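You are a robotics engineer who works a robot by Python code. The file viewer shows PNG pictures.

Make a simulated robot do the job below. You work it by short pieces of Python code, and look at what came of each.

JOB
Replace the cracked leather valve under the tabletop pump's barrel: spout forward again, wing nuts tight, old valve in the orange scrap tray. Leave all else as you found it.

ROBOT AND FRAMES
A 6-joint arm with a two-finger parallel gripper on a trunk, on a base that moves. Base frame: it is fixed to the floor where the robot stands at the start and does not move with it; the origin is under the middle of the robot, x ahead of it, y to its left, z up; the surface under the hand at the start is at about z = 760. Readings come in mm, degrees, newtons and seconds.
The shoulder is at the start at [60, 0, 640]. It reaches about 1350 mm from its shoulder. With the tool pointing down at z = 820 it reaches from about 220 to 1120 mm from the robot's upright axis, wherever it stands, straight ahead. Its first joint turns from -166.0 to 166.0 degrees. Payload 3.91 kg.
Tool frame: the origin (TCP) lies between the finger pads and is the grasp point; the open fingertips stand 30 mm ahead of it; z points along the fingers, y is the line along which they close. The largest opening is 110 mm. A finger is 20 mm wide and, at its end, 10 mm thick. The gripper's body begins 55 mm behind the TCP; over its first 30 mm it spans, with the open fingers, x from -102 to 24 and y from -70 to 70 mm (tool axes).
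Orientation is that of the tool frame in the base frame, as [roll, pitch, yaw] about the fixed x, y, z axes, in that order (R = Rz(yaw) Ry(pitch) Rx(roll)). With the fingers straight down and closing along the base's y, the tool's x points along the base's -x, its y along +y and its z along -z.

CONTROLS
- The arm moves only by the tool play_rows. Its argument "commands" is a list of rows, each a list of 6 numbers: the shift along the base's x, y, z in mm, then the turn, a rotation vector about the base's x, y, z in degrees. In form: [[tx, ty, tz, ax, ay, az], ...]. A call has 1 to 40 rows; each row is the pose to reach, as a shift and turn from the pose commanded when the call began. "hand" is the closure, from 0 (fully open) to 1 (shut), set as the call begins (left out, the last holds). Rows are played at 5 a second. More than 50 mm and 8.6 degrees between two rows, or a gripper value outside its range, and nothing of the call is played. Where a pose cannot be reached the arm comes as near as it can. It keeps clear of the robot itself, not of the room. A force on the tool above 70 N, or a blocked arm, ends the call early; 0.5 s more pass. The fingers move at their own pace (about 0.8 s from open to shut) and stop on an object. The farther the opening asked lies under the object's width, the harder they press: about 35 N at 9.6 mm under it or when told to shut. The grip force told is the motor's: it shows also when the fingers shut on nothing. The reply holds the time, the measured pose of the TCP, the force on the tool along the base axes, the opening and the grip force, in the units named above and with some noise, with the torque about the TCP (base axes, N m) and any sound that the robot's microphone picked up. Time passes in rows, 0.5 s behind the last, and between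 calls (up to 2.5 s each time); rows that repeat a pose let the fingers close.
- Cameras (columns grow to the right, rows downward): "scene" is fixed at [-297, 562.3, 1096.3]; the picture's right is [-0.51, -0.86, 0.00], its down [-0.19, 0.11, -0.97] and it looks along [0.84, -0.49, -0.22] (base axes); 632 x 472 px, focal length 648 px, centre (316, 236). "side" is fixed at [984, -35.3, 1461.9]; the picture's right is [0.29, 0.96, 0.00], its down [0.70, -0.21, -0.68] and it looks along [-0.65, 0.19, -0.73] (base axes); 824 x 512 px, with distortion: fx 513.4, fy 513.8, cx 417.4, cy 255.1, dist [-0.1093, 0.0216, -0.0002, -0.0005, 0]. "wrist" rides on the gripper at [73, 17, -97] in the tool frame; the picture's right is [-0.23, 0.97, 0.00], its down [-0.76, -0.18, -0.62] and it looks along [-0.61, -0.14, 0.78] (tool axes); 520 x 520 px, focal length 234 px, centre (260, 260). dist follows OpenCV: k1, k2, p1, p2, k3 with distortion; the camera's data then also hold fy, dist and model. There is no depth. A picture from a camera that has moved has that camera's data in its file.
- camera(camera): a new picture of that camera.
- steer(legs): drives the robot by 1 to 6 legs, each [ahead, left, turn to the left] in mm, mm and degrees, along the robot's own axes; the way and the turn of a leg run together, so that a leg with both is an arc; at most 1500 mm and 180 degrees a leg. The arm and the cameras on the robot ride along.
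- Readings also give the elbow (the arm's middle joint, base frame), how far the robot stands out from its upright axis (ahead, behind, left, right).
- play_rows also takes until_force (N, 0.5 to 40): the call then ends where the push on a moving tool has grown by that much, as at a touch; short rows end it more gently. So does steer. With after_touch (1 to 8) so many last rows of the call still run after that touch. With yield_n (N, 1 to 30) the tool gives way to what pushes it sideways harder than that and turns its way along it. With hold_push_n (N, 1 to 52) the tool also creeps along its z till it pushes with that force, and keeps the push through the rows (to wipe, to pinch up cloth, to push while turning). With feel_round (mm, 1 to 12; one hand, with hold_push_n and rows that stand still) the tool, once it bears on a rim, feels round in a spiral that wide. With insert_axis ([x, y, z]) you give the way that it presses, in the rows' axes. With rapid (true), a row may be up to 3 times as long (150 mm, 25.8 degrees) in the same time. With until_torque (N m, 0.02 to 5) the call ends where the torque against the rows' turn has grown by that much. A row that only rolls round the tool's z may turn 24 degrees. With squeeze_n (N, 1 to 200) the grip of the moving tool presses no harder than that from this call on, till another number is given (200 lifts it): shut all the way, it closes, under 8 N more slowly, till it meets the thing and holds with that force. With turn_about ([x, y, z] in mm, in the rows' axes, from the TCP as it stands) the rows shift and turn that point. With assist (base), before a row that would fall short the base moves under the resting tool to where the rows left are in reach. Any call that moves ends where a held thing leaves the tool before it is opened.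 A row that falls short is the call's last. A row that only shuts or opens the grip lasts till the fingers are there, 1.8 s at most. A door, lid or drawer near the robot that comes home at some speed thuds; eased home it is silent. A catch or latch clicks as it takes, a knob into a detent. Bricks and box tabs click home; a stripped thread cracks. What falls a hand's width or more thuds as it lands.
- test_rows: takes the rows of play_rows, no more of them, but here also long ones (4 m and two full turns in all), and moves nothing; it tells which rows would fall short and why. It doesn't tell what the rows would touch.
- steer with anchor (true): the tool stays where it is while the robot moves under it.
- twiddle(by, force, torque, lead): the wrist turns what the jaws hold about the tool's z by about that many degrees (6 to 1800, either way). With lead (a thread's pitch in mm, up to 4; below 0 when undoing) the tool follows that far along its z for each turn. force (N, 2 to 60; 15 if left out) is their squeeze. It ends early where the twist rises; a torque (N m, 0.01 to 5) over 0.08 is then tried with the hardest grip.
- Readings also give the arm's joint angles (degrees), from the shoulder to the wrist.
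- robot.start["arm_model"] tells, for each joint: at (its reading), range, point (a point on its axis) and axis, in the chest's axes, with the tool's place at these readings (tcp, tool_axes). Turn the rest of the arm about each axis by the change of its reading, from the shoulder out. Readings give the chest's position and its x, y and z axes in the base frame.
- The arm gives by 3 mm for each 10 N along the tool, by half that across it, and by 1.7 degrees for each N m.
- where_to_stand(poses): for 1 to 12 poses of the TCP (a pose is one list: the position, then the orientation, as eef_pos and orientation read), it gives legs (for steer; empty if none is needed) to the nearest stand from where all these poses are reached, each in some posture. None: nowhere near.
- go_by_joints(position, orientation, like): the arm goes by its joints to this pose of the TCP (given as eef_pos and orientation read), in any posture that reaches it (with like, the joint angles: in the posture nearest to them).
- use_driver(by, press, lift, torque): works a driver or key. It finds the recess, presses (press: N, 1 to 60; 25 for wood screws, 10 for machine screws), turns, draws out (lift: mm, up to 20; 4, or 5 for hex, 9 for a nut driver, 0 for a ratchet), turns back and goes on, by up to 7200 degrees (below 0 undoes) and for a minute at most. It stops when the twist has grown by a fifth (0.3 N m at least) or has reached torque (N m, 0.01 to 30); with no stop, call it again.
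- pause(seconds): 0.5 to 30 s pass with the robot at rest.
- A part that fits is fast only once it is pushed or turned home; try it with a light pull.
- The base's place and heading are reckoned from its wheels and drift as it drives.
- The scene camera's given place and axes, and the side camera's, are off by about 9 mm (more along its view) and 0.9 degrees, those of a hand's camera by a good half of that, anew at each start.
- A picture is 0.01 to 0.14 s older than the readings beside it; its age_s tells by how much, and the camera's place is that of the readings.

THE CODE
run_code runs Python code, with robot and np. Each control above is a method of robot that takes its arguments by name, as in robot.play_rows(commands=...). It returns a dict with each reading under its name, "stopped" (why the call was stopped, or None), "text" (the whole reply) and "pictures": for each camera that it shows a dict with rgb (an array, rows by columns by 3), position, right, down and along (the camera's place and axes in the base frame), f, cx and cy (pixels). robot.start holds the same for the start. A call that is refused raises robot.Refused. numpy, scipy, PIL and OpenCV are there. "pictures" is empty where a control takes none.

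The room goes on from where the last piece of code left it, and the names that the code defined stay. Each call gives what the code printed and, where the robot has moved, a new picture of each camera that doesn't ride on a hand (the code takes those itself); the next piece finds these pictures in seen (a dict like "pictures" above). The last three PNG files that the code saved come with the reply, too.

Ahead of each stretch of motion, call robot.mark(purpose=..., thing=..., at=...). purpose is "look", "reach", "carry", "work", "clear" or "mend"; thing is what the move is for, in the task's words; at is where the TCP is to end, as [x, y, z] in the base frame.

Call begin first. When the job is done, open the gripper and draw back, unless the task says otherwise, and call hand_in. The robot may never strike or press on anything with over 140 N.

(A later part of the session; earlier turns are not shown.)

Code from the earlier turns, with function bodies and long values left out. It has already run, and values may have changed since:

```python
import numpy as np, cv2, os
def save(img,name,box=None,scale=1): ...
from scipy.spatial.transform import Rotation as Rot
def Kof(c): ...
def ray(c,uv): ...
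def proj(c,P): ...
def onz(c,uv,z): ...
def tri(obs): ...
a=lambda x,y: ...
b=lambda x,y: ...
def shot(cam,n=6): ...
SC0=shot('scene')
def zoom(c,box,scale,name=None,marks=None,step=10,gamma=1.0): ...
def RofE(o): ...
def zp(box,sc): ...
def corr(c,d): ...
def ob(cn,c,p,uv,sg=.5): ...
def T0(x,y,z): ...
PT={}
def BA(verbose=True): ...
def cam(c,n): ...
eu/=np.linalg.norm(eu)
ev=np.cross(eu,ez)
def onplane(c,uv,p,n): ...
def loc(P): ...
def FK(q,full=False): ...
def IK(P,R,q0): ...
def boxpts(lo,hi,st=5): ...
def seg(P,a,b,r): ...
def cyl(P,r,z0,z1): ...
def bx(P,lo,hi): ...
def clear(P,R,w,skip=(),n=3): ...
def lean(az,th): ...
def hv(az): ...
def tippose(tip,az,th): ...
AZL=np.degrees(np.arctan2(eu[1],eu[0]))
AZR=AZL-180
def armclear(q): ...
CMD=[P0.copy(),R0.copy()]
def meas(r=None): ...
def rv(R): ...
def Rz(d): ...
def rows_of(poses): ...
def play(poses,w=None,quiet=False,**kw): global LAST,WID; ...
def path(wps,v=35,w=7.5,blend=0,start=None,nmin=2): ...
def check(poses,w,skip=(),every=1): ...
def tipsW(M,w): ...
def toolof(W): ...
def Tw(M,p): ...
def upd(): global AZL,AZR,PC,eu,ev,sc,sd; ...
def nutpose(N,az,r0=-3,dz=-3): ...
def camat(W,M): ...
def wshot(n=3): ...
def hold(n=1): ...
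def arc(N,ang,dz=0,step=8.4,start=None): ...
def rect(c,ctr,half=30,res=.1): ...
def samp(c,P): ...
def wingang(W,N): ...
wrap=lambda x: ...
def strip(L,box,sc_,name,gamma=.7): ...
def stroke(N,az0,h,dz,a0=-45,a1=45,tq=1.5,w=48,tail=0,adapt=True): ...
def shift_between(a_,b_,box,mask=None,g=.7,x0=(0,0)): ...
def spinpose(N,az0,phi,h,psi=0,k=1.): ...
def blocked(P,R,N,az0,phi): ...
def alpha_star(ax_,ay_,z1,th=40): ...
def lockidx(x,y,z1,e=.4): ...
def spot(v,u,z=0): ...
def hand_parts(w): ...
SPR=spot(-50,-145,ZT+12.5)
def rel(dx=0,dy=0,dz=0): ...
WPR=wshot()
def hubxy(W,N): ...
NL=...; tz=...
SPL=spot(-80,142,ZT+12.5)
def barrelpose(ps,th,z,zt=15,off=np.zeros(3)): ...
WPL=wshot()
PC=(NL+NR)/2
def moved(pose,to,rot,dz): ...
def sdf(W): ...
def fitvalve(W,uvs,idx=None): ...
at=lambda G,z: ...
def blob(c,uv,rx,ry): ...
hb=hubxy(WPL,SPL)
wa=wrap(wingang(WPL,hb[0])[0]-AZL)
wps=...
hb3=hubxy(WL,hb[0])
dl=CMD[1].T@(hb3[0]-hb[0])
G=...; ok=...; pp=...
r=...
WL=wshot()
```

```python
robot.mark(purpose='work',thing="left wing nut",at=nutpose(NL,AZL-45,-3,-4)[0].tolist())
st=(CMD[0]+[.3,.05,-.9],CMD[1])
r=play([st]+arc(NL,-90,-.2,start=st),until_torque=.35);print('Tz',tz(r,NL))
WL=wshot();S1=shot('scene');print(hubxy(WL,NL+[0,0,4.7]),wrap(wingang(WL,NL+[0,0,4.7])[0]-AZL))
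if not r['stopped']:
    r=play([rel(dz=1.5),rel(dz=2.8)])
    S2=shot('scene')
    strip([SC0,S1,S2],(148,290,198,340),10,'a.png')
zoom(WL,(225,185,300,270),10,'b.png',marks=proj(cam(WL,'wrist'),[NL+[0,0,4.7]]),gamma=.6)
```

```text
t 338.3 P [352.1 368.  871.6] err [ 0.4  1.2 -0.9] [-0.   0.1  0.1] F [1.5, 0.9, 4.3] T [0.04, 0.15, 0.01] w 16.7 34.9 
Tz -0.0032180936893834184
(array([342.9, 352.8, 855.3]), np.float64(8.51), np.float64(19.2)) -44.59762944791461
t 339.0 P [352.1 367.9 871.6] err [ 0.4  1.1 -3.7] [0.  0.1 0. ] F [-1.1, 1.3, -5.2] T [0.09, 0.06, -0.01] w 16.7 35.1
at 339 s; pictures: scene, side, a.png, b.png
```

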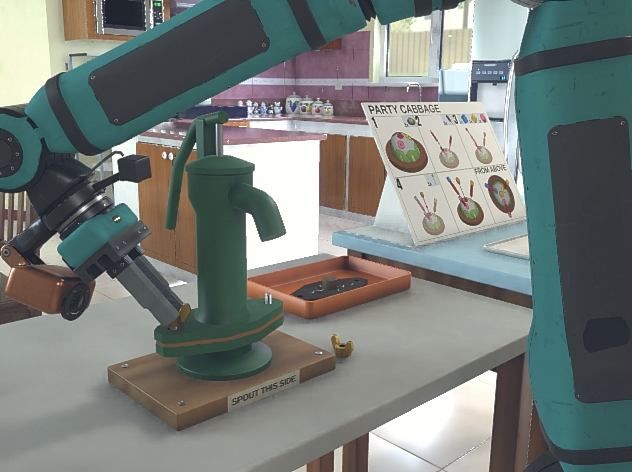

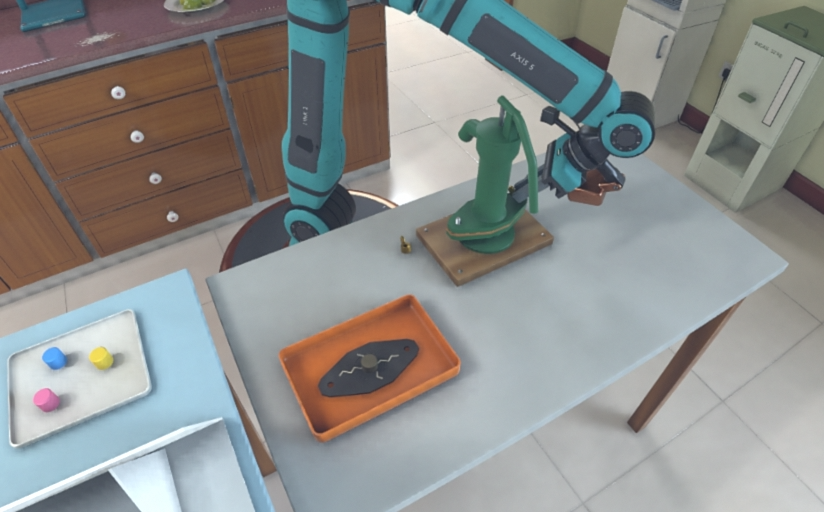

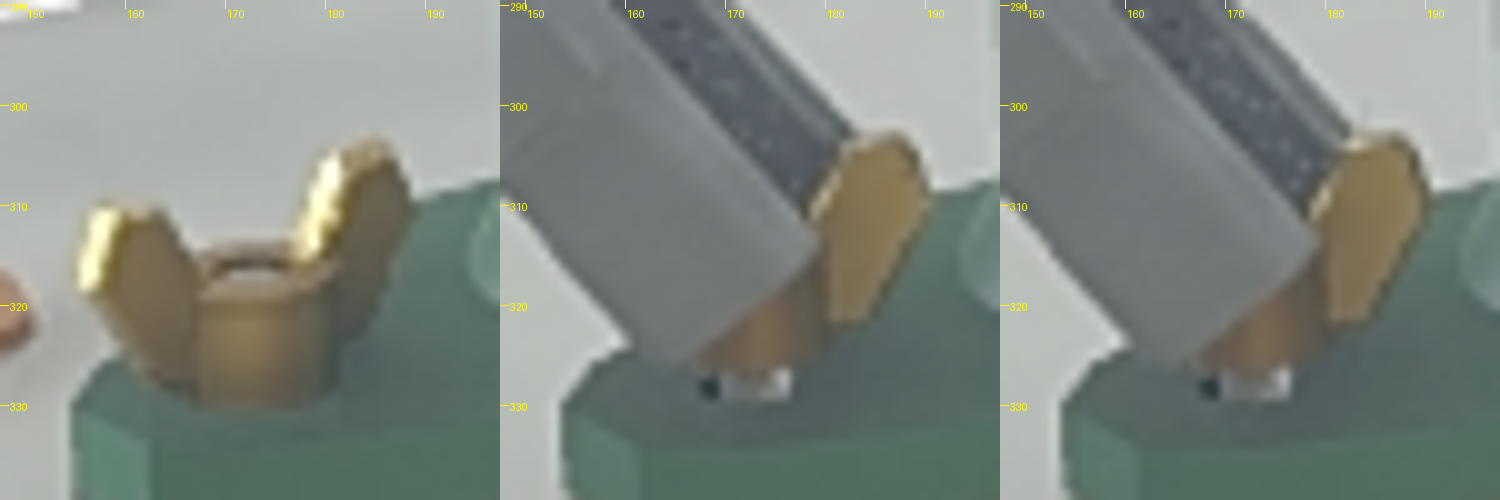

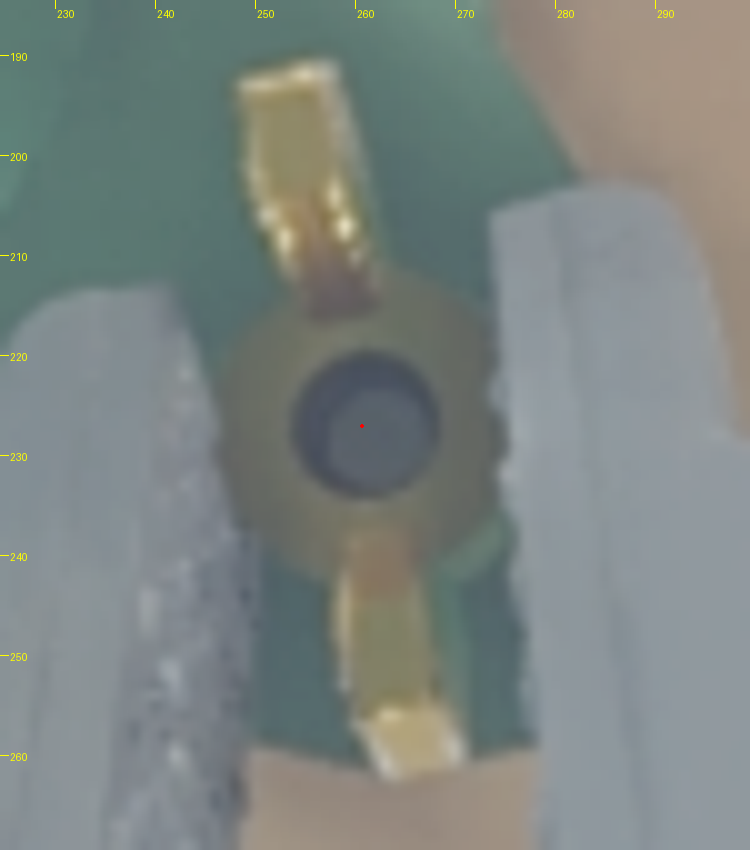

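```python
remL=1350;SCS=[]
for i in range(13):
    r=stroke(NL,AZL,remL/360*1.25,-.2,a0=45,a1=-45,tq=.3)
    if r is None or r['stopped']: break
    remL-=90
    if i%2==0: SCS.append(shot('scene',2))
    if np.linalg.norm(r['contact_force'])>12: break
print(remL)
strip(SCS,(153,295,193,340),5,'a.png')
zoom(WL,(160,130,380,330),4,'b.png',marks=proj(cam(WL,'wrist'),[NL+[0,0,remL/360*1.25]]),gamma=.8)
```

```text
t 346.2 h 4.69 wing rel -89.2 -88.5 w 38.5 F [ 1.2  2.3 -0.6] Tz 0.023 {}
t 353.3 h 4.38 wing rel -0.3 -0.9 w 17.1 F [0.8 2.4 0. ] Tz 0.07 {}
t 360.0 h 4.06 wing rel -88.1 -88.5 w 38.7 F [ 1.6  2.8 -0.4] Tz 0.022 {}
t 367.2 h 3.75 wing rel -0.2 -0.4 w 17.0 F [ 0.5  2.4 -0.2] Tz 0.014 {}
t 374.0 h 3.44 wing rel -89.5 -88.9 w 38.3 F [-1.8 -0.6  0.9] Tz 0.05 {}
t 381.2 h 3.12 wing rel -0.1 -1.3 w 17.0 F [1.6 2.5 0.2] Tz 0.05 {}
t 388.0 h 2.81 wing rel -89.2 -88.5 w 38.5 F [ 0.1 -0.3 -0.2] Tz 0.046 {}
t 395.2 h 2.5 wing rel -0.0 0.4 w 16.9 F [1.  2.7 0. ] Tz 0.03 {}
t 402.1 h 2.19 wing rel -89.7 -89.4 w 38.3 F [-0.4 -0.3  0.2] Tz 0.063 {}
t 409.6 h 1.88 wing rel -0.1 -0.8 w 16.8 F [-0.4  0.8  0.1] Tz 0.052 {}
t 416.3 h 1.56 wing rel -89.0 -88.8 w 38.5 F [ 0.  -0.9  0.9] Tz 0.042 {}
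t 423.7 h 1.25 wing rel 0.6 1.0 w 16.8 F [1.9 4.7 0.6] Tz 0.034 {}
t 430.9 h 0.94 wing rel -89.3 -89.0 w 38.4 F [0.3 0.3 0.5] Tz 0.038 {}
180
at 431 s; pictures: scene, side, a.png, b.png
```

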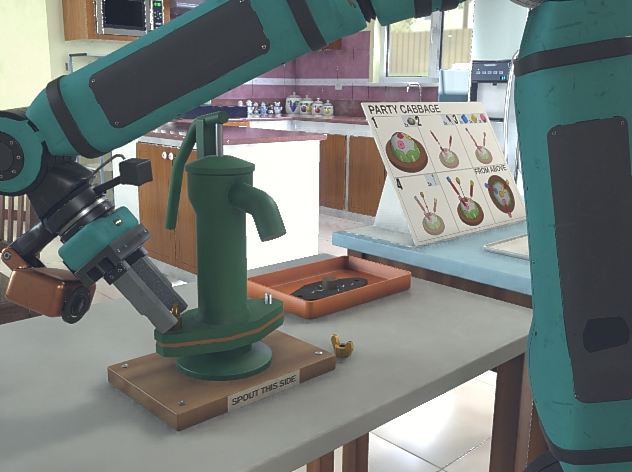

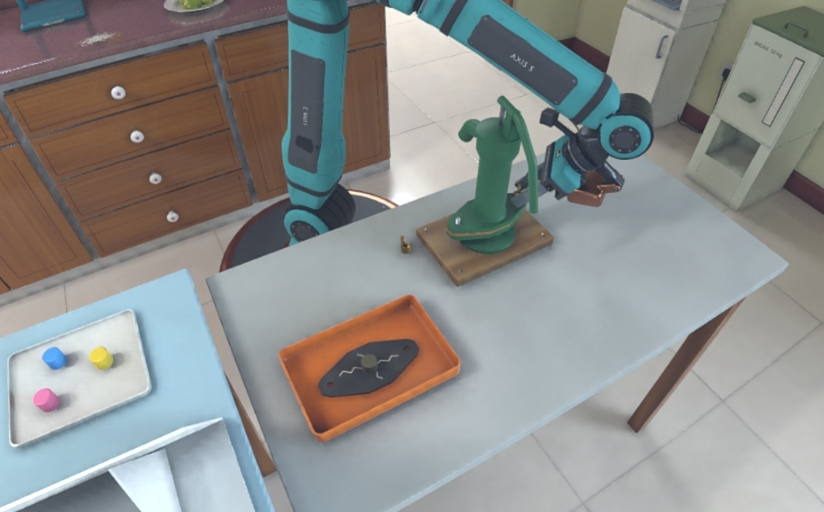

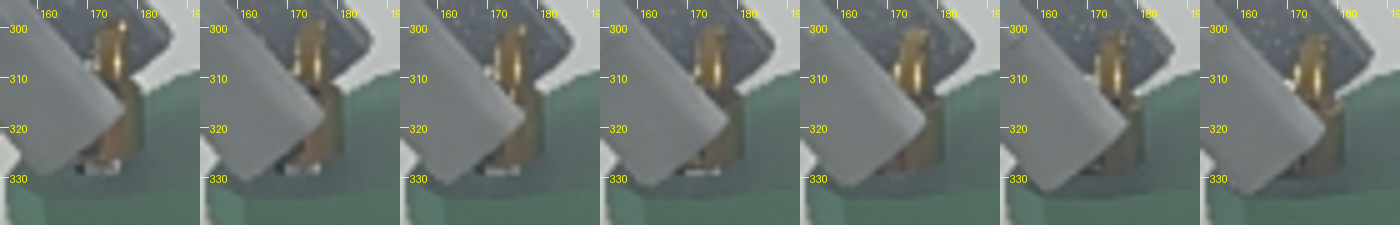

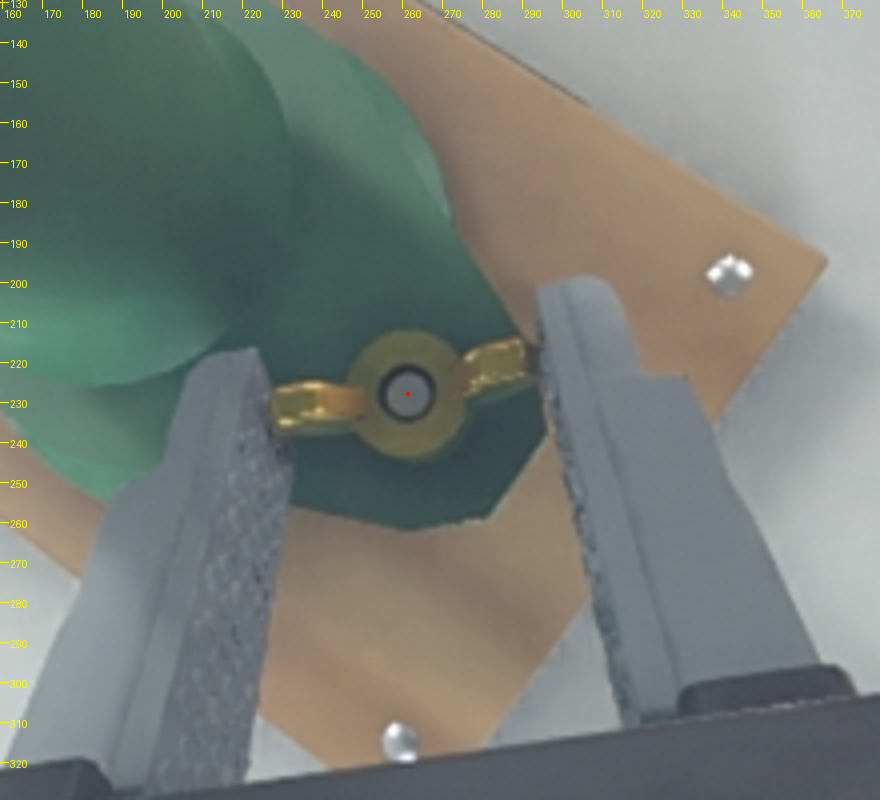

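```python
def regrip(N,az0,h,a0,w=48):
    global WL
    azn=np.degrees(np.arctan2(-CMD[1][1,2],-CMD[1][0,2]))
    wa=wingang(WL,N+[0,0,h])[0]-az0-a0;d=(wa+45)%90-45;a0=a0+float(np.clip(d,-6,6))
    back=(az0+a0-azn+180)%360-180
    g=nutpose(N,az0+a0,-3,-4+h);pp=arc(N,back);dP=g[0]-pp[-1][0];dR=Rot.from_matrix(g[1]@pp[-1][1].T).as_rotvec();n=len(pp)
    pp=[(P+dP*(i+1)/n,Rot.from_rotvec(dR*(i+1)/n).as_matrix()@R) for i,(P,R) in enumerate(pp)]
    r=play(hold(1)+pp,w=w,quiet=True);WL=wshot(1);wa=wrap(wingang(WL,N+[0,0,h])[0]-az0-a0);print('regrip',round(a0,1),'wing rel',round(wa,1),hubxy(WL,N+[0,0,h])[0]-N)
    return a0,wa
def psi(az0,R=None):
    R=CMD[1] if R is None else R
    return (np.degrees(np.arctan2(-R[1,2],-R[0,2]))-az0+180)%360-180
def report(N,az0,r):
    global WL
    WL=wshot(2);print('psi',round(psi(az0),1),'wing',round(wrap(wingang(WL,N)[0]-az0),1),'Tz',round(tz(r,N),3))
a0,wa=regrip(NL,AZL,.7,45)
r=play(hold(3)+arc(NL,-45-a0,-.2,step=6.5),w=0,until_torque=.2);report(NL,AZL,r)
if not r['stopped'] and tz(r,NL)<.1:
    remL-=90
    a0,wa=regrip(NL,AZL,.5,45)
    r=play(hold(2)+arc(NL,-45-a0,-.2,step=3.5),w=0,until_torque=.16);report(NL,AZL,r)
print(r['text'])
S1=shot('scene');strip([SC0,S1],(148,290,198,340),10,'a.png')
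zoom(WL,(160,130,380,330),4,'b.png',marks=proj(cam(WL,'wrist'),[NL]),gamma=.8)
```

```text
regrip 45.9 wing rel -0.1 [0.6 0.5 0.7]
t 438.8 P [350.9 367.  867.2] err [-0.7  0.4 -2.9] [0.3 0.2 0.2] F [0.0, 0.3, 0.5] T [0.05, -0.03, 0.0] w 17.1 35.1 
psi -45.0 wing -45.4 Tz 0.003
regrip 44.6 wing rel -89.2 [-0.1  0.8  0.5]
t 448.9 P [351.1 366.7 868.8] err [-0.5  0.1 -1.1] [ 0.   0.2 -0.1] F [-1.7, 0.1, 0.8] T [0.02, -0.05, 0.04] w 38.7 35.2 
psi -45.0 wing 45.5 Tz 0.064
time: 448.9
eef_pos: [351.1, 366.7, 868.8]
orientation: [179.7, -40.1, -122.0]
contact_force: [-1.7, 0.1, 0.8]
wrist_torque: [0.02, -0.05, 0.04]
grip_width: 38.7
gripper_force: 35.2
joint angles: [-52.9, 3.8, 0.0, 112.4, -3.1, 103.6, -4.7]
elbow: [110.9, 67.7, 1227.5]
joints allow a turn about the tool's z of: [160.0, -150.0]
robot x, y, heading: [1.1, -0.8, -0.0]
stands out: [490.0, 305.0, 549.0, 305.0]
chest position: [61.3, 1.1, 640.4]
chest axes: [[1.0, 0.0001, -0.0022], [-0.0001, 1.0, -0.0018], [0.0022, 0.0018, 1.0]]
at 449 s; pictures: scene, side, a.png, b.png
```

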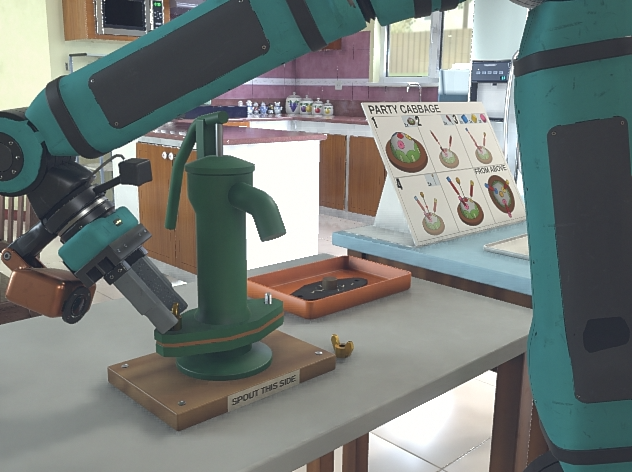

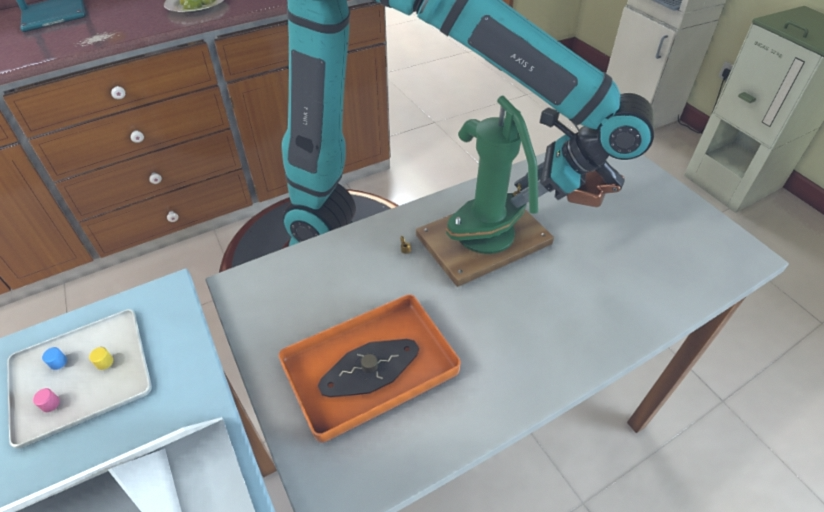

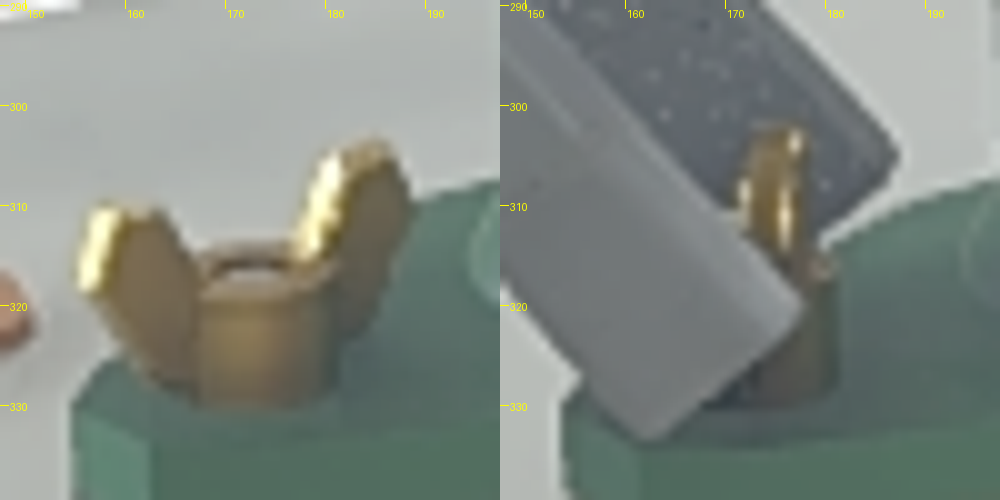

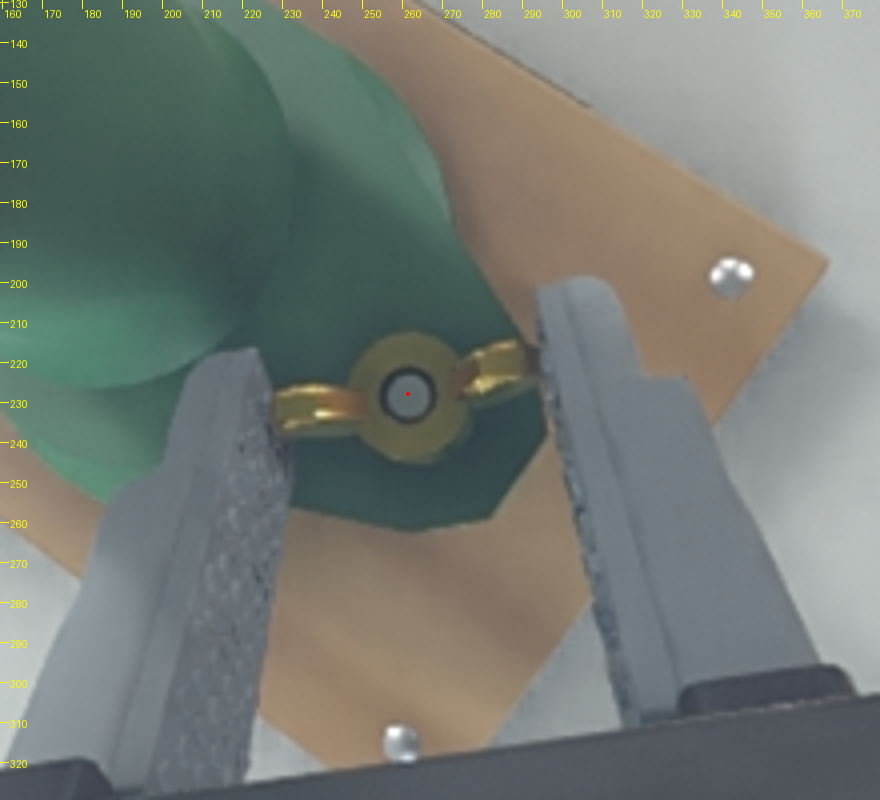

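```python
a0,wa=regrip(NL,AZL,.3,45)
CMD_before=(CMD[0].copy(),CMD[1].copy())
r=play(hold(3)+arc(NL,-45-a0,-.1,step=3.),w=0,until_torque=.2);report(NL,AZL,r)
print(r['text'])
zoom(WL,(160,130,380,330),4,'b.png',marks=proj(cam(WL,'wrist'),[NL]),gamma=.8)
```

```text
regrip 45.6 wing rel 0.8 [0.4 0.3 0.3]
t 457.9 P [338.4 368.4 868.9] err [-13.2   1.8  -0.9] [ 0.1 -0.1 49.7] F [-2.0, -2.3, 0.5] T [-0.03, -0.05, -0.13] w 16.0 35.4 stopped in row 19: the torque grew by the amount asked; the commanded pose is now the measured one
    {'stopped in row 19': 'the torque grew by the amount asked; the commanded pose is now the measured one'}
psi 4.8 wing 23.4 Tz -0.088
time: 457.9
eef_pos: [338.4, 368.4, 868.9]
orientation: [-179.9, -39.9, -72.5]
contact_force: [-2.0, -2.3, 0.5]
wrist_torque: [-0.03, -0.05, -0.13]
grip_width: 16.0
gripper_force: 35.4
joint angles: [-64.3, -1.0, 0.0, 117.8, -26.3, 93.8, -37.7]
elbow: [76.9, 32.8, 1233.0]
joints allow a turn about the tool's z of: [210.0, -130.0]
robot x, y, heading: [1.0, -0.8, -0.0]
stands out: [386.0, 305.0, 557.0, 305.0]
chest position: [60.9, 1.0, 640.5]
chest axes: [[1.0, 0.0, -0.0016], [0.0, 1.0, -0.0016], [0.0016, 0.0016, 1.0]]
stopped in row 19: the torque grew by the amount asked; the commanded pose is now the measured one
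at 458 s; pictures: scene, side, b.png
```

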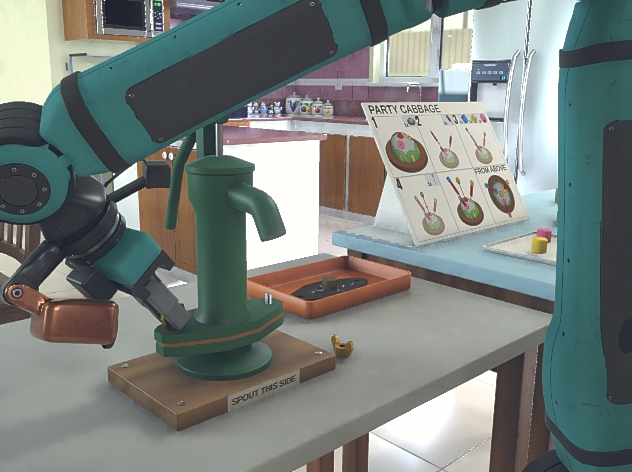

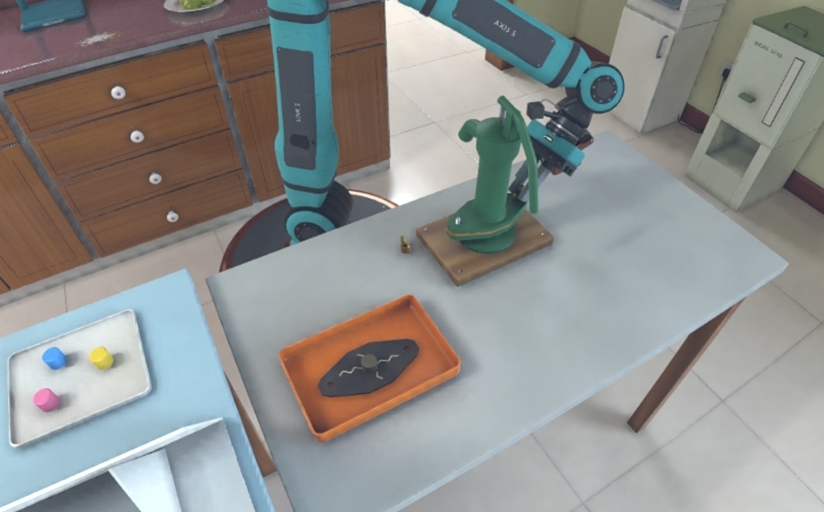

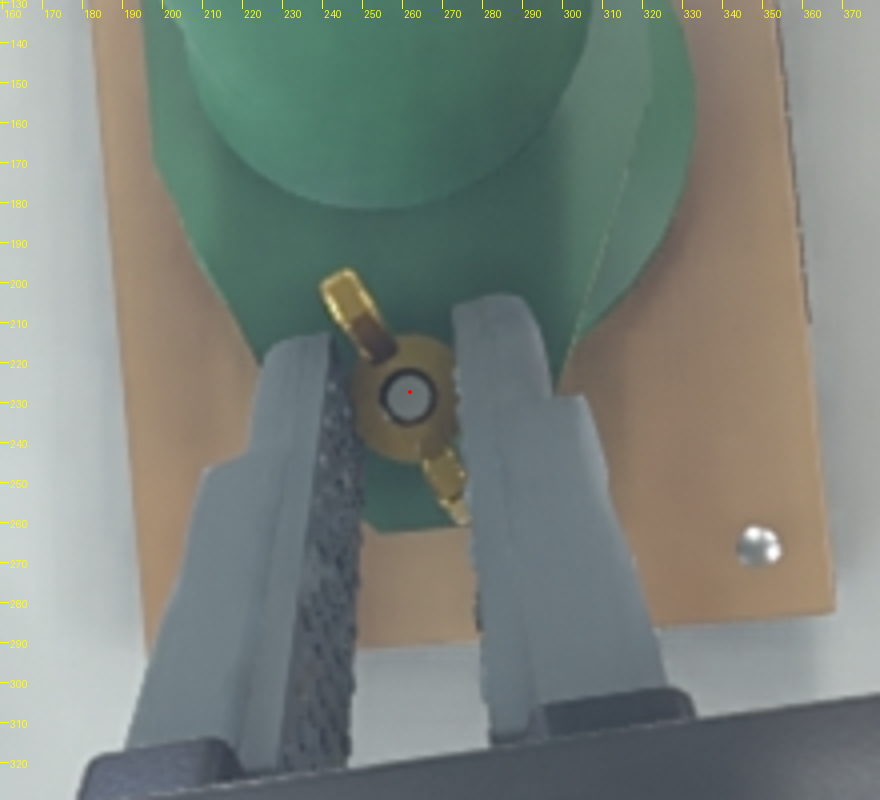

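```python
Nc=hubxy(WL,NL)[0];print(Nc-NL)
r=play(arc(Nc,-4,0,step=1.5));report(Nc,AZL,r)
zoom(WL,(200,170,330,290),7,'b.png',gamma=.8)
```

```text
[0.2 0.7 0. ]
t 458.9 P [339.2 367.3 868.1] err [-0.3 -1.4 -0.8] [ 0.  -0.1  1. ] F [-2.1, -3.1, 0.4] T [0.12, -0.03, 0.19] w 16.0 34.9 
psi 0.8 wing 19.6 Tz 0.234
at 459 s; pictures: scene, side, b.png
```

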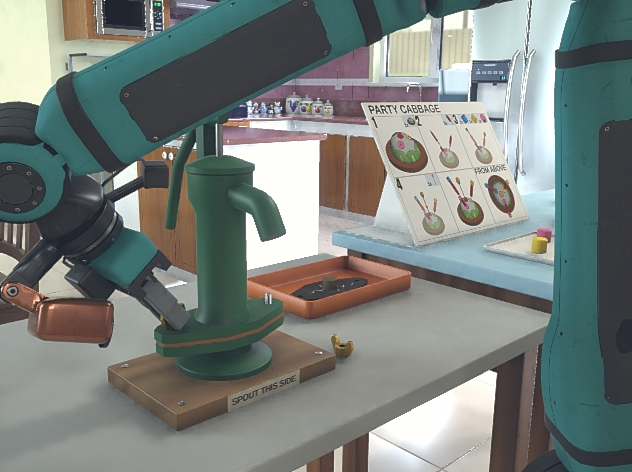

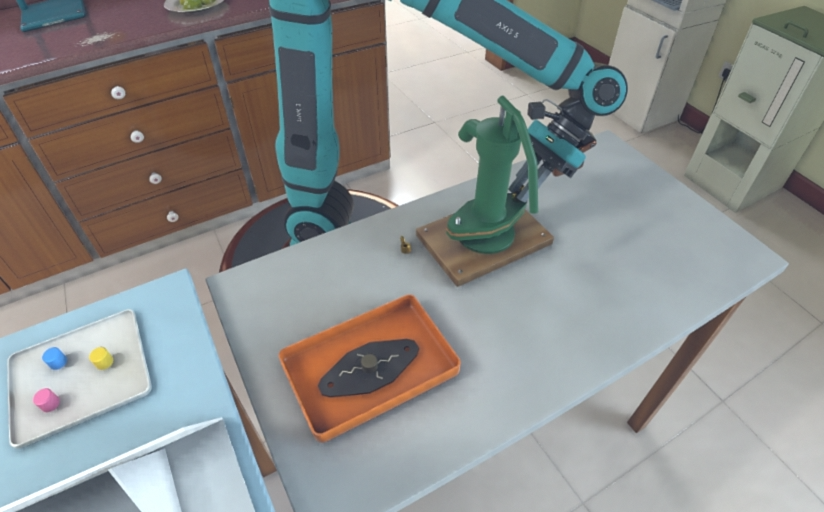

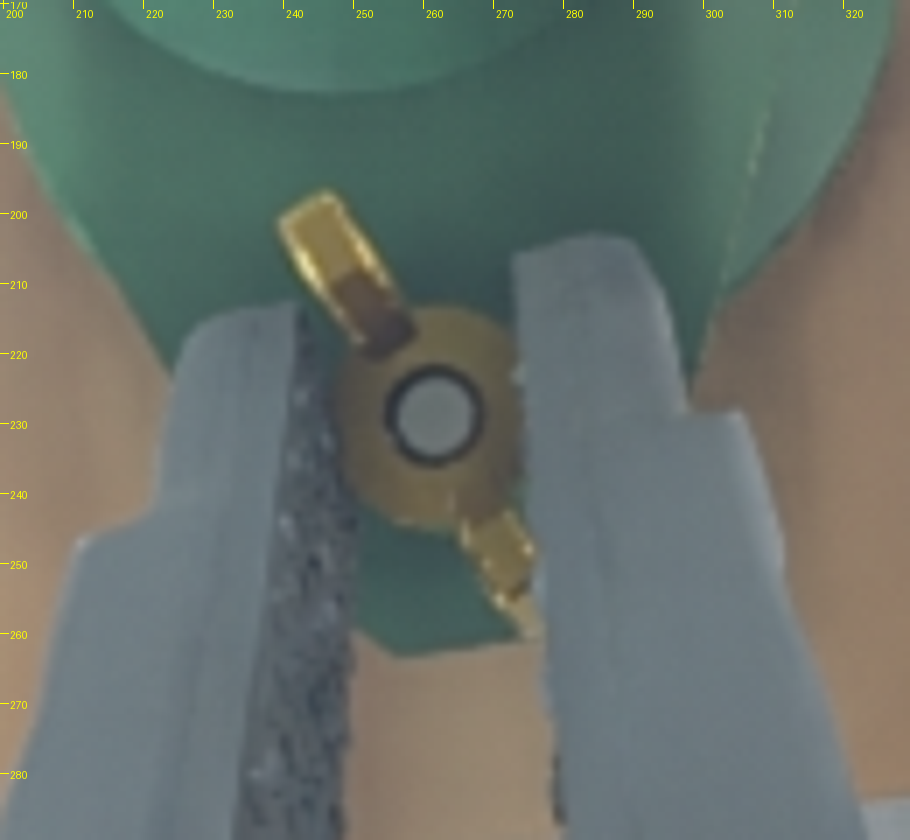

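```python
r=play(arc(Nc,-8,0,step=2.));report(Nc,AZL,r)
print(r['text'])
zoom(WL,(200,170,330,290),7,'b.png',gamma=.8)
```

```text
t 460.3 P [340.7 369.3 868.7] err [-0.9  0.2 -0.2] [-0.1 -0.2  1.2] F [-3.6, -2.0, 1.6] T [0.08, -0.09, 0.29] w 16.1 35.0 
psi -7.2 wing 12.0 Tz 0.349
time: 460.3
eef_pos: [340.7, 369.3, 868.7]
orientation: [-179.7, -40.0, -83.4]
contact_force: [-3.6, -2.0, 1.6]
wrist_torque: [0.08, -0.09, 0.29]
grip_width: 16.1
gripper_force: 35.0
joint angles: [-62.1, 0.7, 0.0, 116.1, -21.8, 97.1, -30.6]
elbow: [86.2, 45.0, 1233.9]
joints allow a turn about the tool's z of: [200.0, -140.0]
robot x, y, heading: [1.1, -0.8, -0.0]
stands out: [395.0, 305.0, 566.0, 305.0]
chest position: [60.9, 1.0, 640.5]
chest axes: [[1.0, 0.0001, -0.0016], [-0.0001, 1.0, -0.0016], [0.0016, 0.0016, 1.0]]
at 460 s; pictures: scene, side, b.png
```

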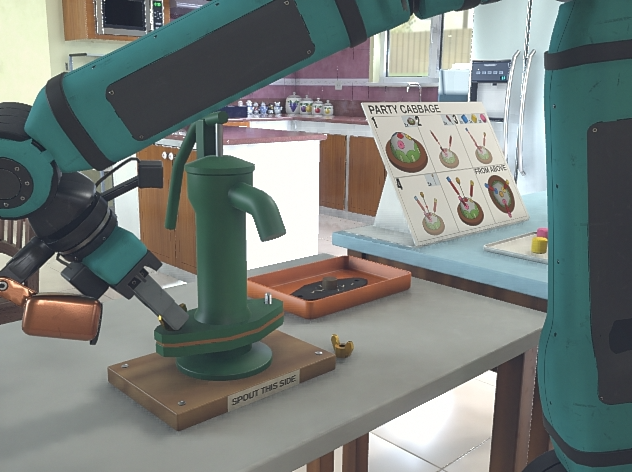

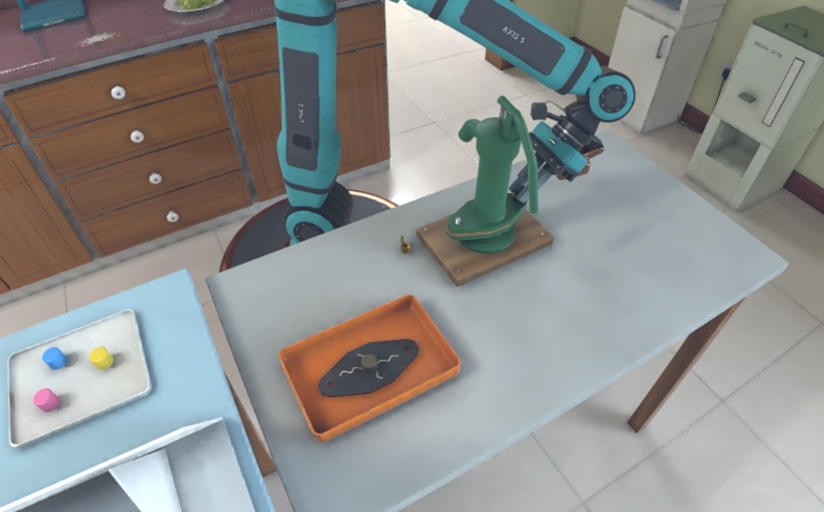

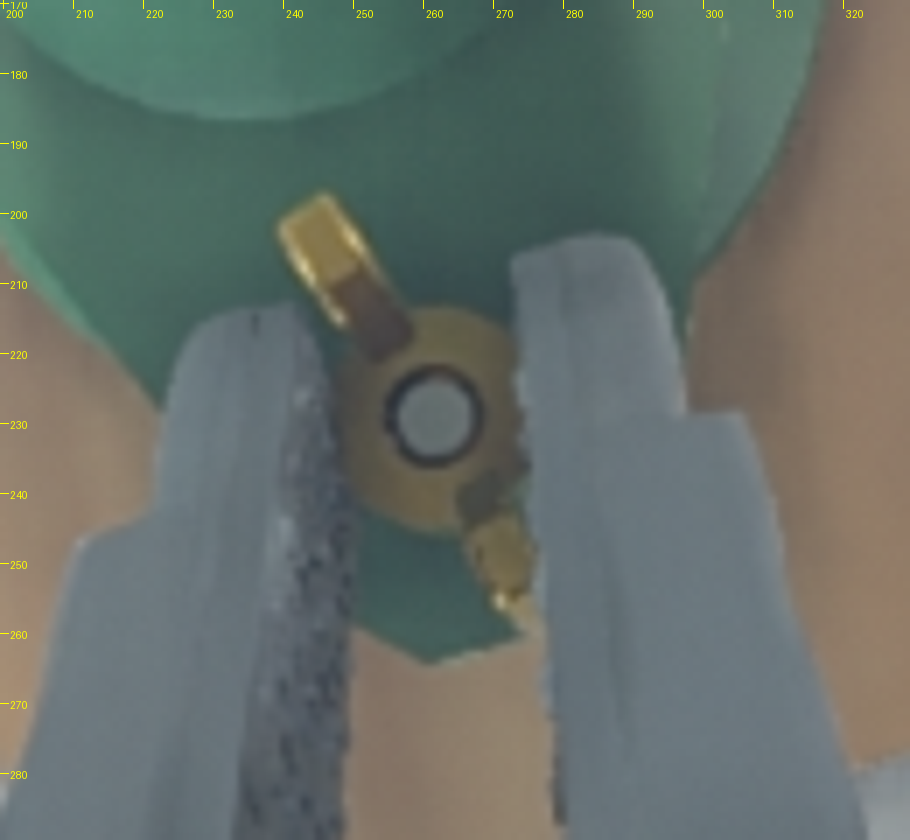

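```python
r=play(arc(Nc,-14,0,step=2.5));report(Nc,AZL,r)
print(r['text'])
zoom(WL,(200,170,330,290),7,'b.png',gamma=.8)
```

```text
t 461.9 P [345.  368.1 869.1] err [-0.4 -0.9  0.2] [-0.  -0.3  1.7] F [-4.8, -1.9, 0.0] T [-0.01, -0.16, 0.39] w 16.0 35.2 
psi -21.2 wing -0.5 Tz 0.46
time: 461.9
eef_pos: [345.0, 368.1, 869.1]
orientation: [-179.5, -39.9, -97.1]
contact_force: [-4.8, -1.9, 0.0]
wrist_torque: [-0.01, -0.16, 0.39]
grip_width: 16.0
gripper_force: 35.2
joint angles: [-59.1, 2.2, 0.0, 114.3, -15.7, 100.2, -21.5]
elbow: [93.1, 56.6, 1229.0]
joints allow a turn about the tool's z of: [190.0, -140.0]
robot x, y, heading: [1.1, -0.8, -0.0]
stands out: [417.0, 305.0, 568.0, 305.0]
chest position: [60.9, 1.1, 640.5]
chest axes: [[1.0, 0.0002, -0.0017], [-0.0002, 1.0, -0.0017], [0.0017, 0.0017, 1.0]]
at 462 s; pictures: scene, side, b.png
```

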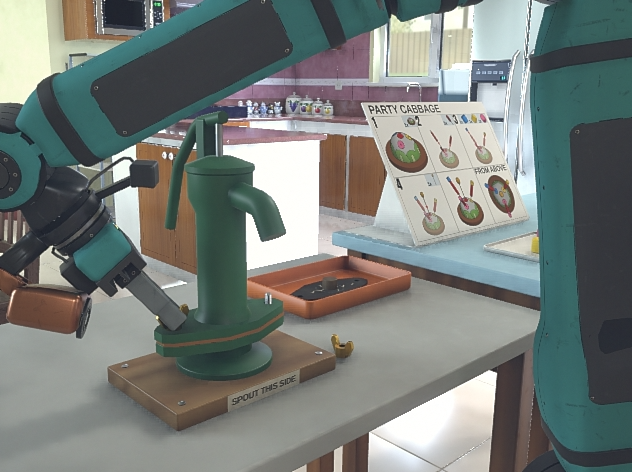

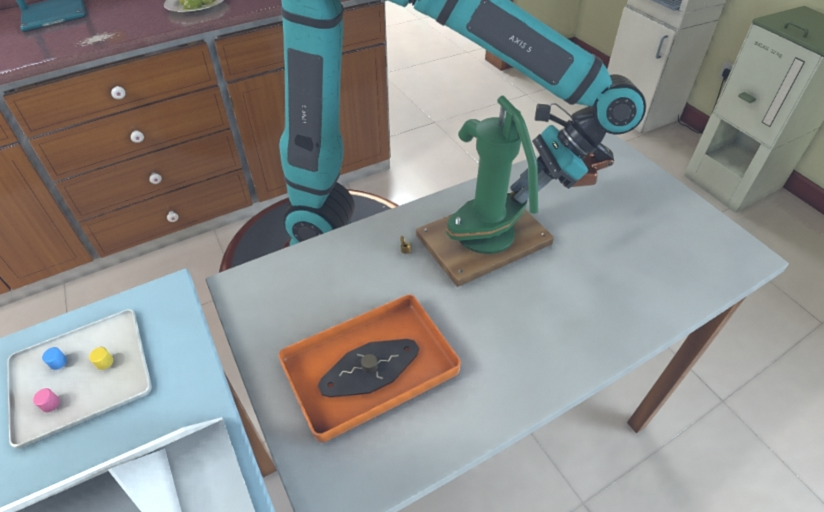

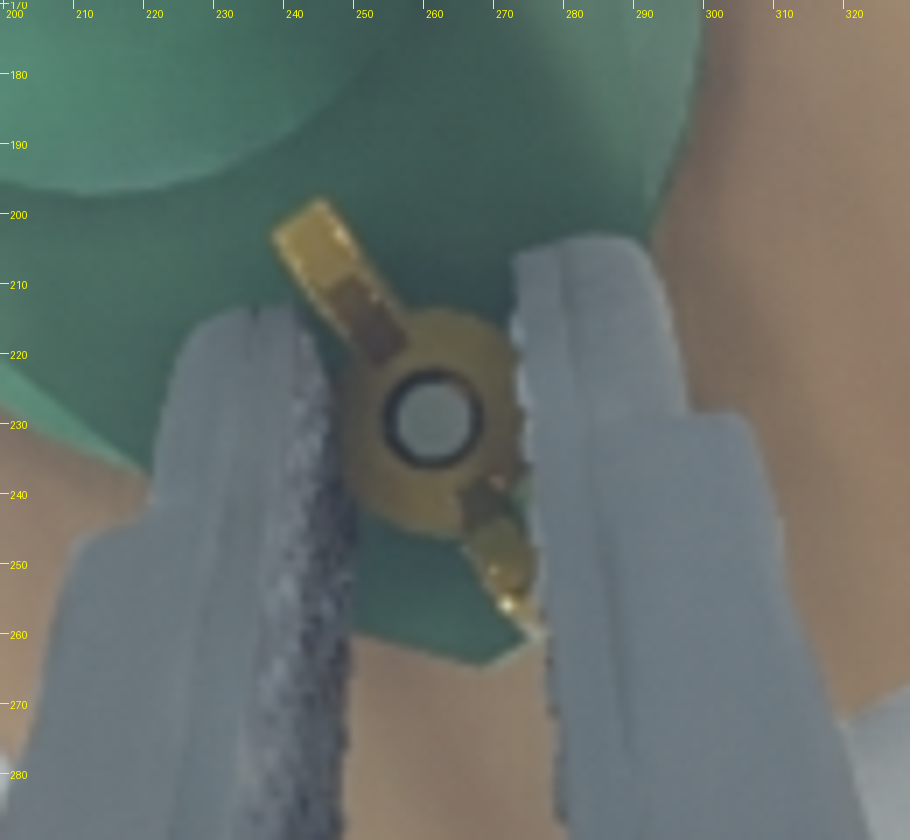

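```python
r=play(arc(Nc,-17,0,step=3));report(Nc,AZL,r)
print(r['text'])
zoom(WL,(200,170,330,290),7,'b.png',gamma=.8)
```

```text
t 463.8 P [347.4 366.9 868.9] err [-2.5 -0.7  0. ] [-0.1  0.   1.6] F [-5.5, -4.7, 6.2] T [-0.09, -0.07, 0.6] w 17.2 35.1 
psi -38.2 wing -12.9 Tz 0.646
time: 463.8
eef_pos: [347.4, 366.9, 868.9]
orientation: [-179.9, -40.0, -113.9]
contact_force: [-5.5, -4.7, 6.2]
wrist_torque: [-0.09, -0.07, 0.6]
grip_width: 17.2
gripper_force: 35.1
joint angles: [-55.0, 3.5, 0.0, 112.9, -7.4, 102.9, -10.1]
elbow: [106.5, 66.1, 1231.6]
joints allow a turn about the tool's z of: [170.0, -150.0]
robot x, y, heading: [1.1, -0.8, -0.0]
stands out: [466.0, 305.0, 558.0, 305.0]
chest position: [61.0, 1.1, 640.5]
chest axes: [[1.0, 0.0001, -0.0017], [-0.0001, 1.0, -0.0018], [0.0017, 0.0018, 1.0]]
at 464 s; pictures: scene, side, b.png
```

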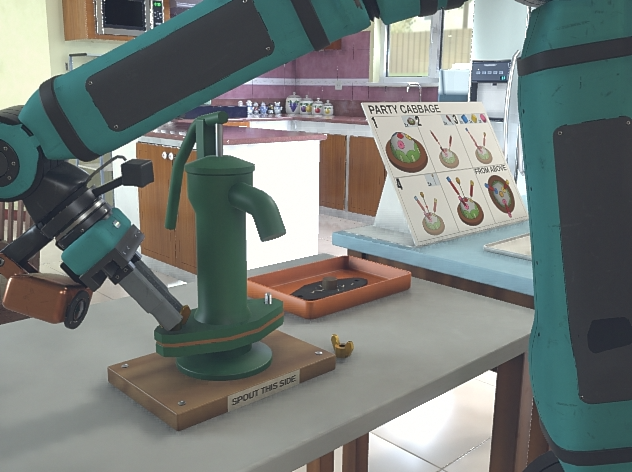

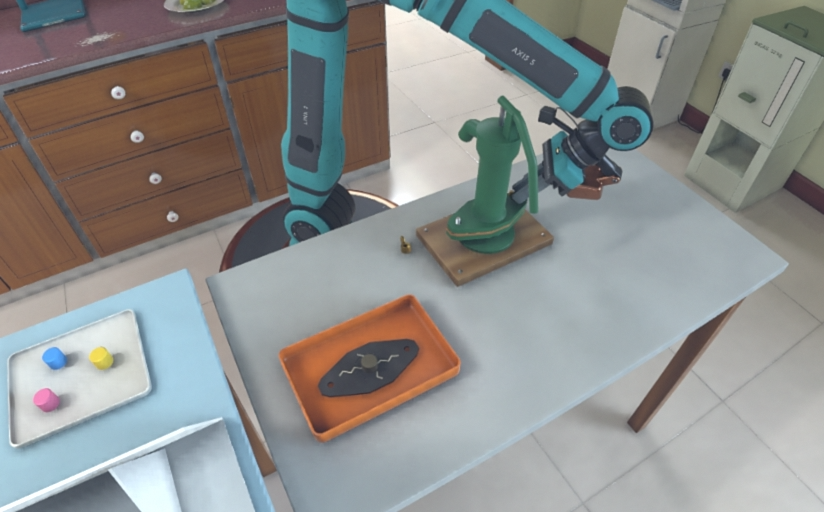

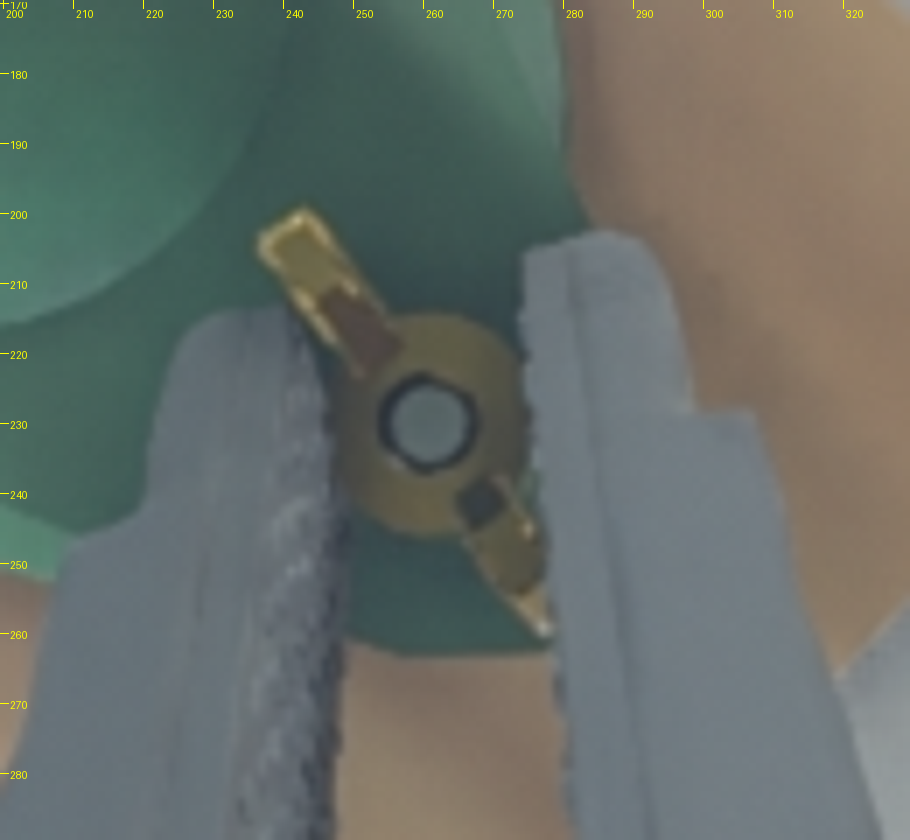

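```python
robot.mark(purpose='clear',thing="left wing nut",at=(CMD[0]+35*hv(AZL-20)+[0,0,50]).tolist())
r=play(hold(1),w=52)
WLf=wshot();SLf=shot('scene');print('wing',wrap(wingang(WLf,NL)[0]-AZL))
def resync(W):
    Pm,Rm=meas();Pc,Rc=W['Mread']
    P=(Pm+[.2,.2,1.6]+Pc+[.4,.2,.5])/2;R=Rot.from_matrix([Rm,Rc]).mean().as_matrix()
    print('resync',P-CMD[0],rv(R@CMD[1].T));CMD[0]=P;CMD[1]=R
resync(WLf);WLf=camat(WLf,CMD);d=hubxy(WLf,NL)[0]-NL;print(d);CMD[0]=CMD[0]-.7*d
hb=hubxy(WPR,SPR-[0,0,1.5]);wa=wrap(wingang(WPR,hb[0])[0]-AZR-90);print(hb,wa)
GRN=nutpose(hb[0],AZR+wa,-3,-4)
wps=[(CMD[0]+22*hv(AZL-20)+[0,0,38],CMD[1]),tippose(spot(10,140,970),AZL-40,33),tippose(spot(0,100,1092),AZR+125,20),tippose(spot(0,0,1120),AZR+90,15),tippose(spot(0,-90,1092),AZR+58,18),tippose(spot(-25,-155,960),AZR+20,30),(GRN[0]+[0,0,50]+8*hv(AZR),GRN[1])]
pp=path(wps,v=40,w=8,blend=1.1)+[(GRN[0]+[0,0,32]+4*hv(AZR),GRN[1]),at(GRN,22)];ok=check(pp[1:],52)
if ok and ok>10:
    robot.mark(purpose='reach',thing="right wing nut",at=GRN[0].tolist())
    play(pp)
    WL=wshot();hb2=hubxy(WL,hb[0]);print(hb2,wrap(wingang(WL,hb2[0])[0]-AZR-90),WL['Mread'][0]-CMD[0],rv(WL['Mread'][1]@CMD[1].T))
    zoom(WL,(160,100,380,300),4,'b.png',marks=proj(cam(WL,'wrist'),[hb[0],hb2[0],PT['scrFR']]),gamma=.8)
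    S1=shot('scene');strip([SC0,S1],(148,290,198,350),10,'a.png')
```

```text
t 465.4 P [347.9 366.9 869.3] err [-2.  -0.7  0.4] [-0.2 -0.2  1.4] F [0.5, 0.0, -0.2] T [0.0, -0.04, -0.01] w 52.3 0.0 
    {'mean force': [-0.44, -0.28, 0.47]}
wing -14.992312297594182
resync [-0.6 -0.1  1.6] [-0.1 -0.2  1.5]
[0.3 0.2 0. ]
(array([341.1, 136. , 774. ]), np.float64(8.9), np.float64(47.8)) -3.5818179424835392
27 rows ok [  2.  -23.5 143.2  40.9  74.3  62.2] [(23.6, 'fingers', 'table', 26), (31.1, 'fingers', 'board', 26), (38.0, 'copper', 'table', 26), (39.6, 'fingers', 'barrel', 0)]
t 472.6 P [344.  118.9 812.9] err [ 0.2 -1.  -2.1] [-0.2 -0.  -0.8] F [-0.8, 0.2, -0.6] T [-0.01, 0.02, 0.02] w 52.3 0.1 
(array([340.9, 135.9, 774. ]), np.float64(8.89), np.float64(46.1)) -2.978036164605129 [ 1.  -1.3 -1.6] [-0.2 -0.1 -1. ]
at 473 s; pictures: scene, side, b.png, a.png
```

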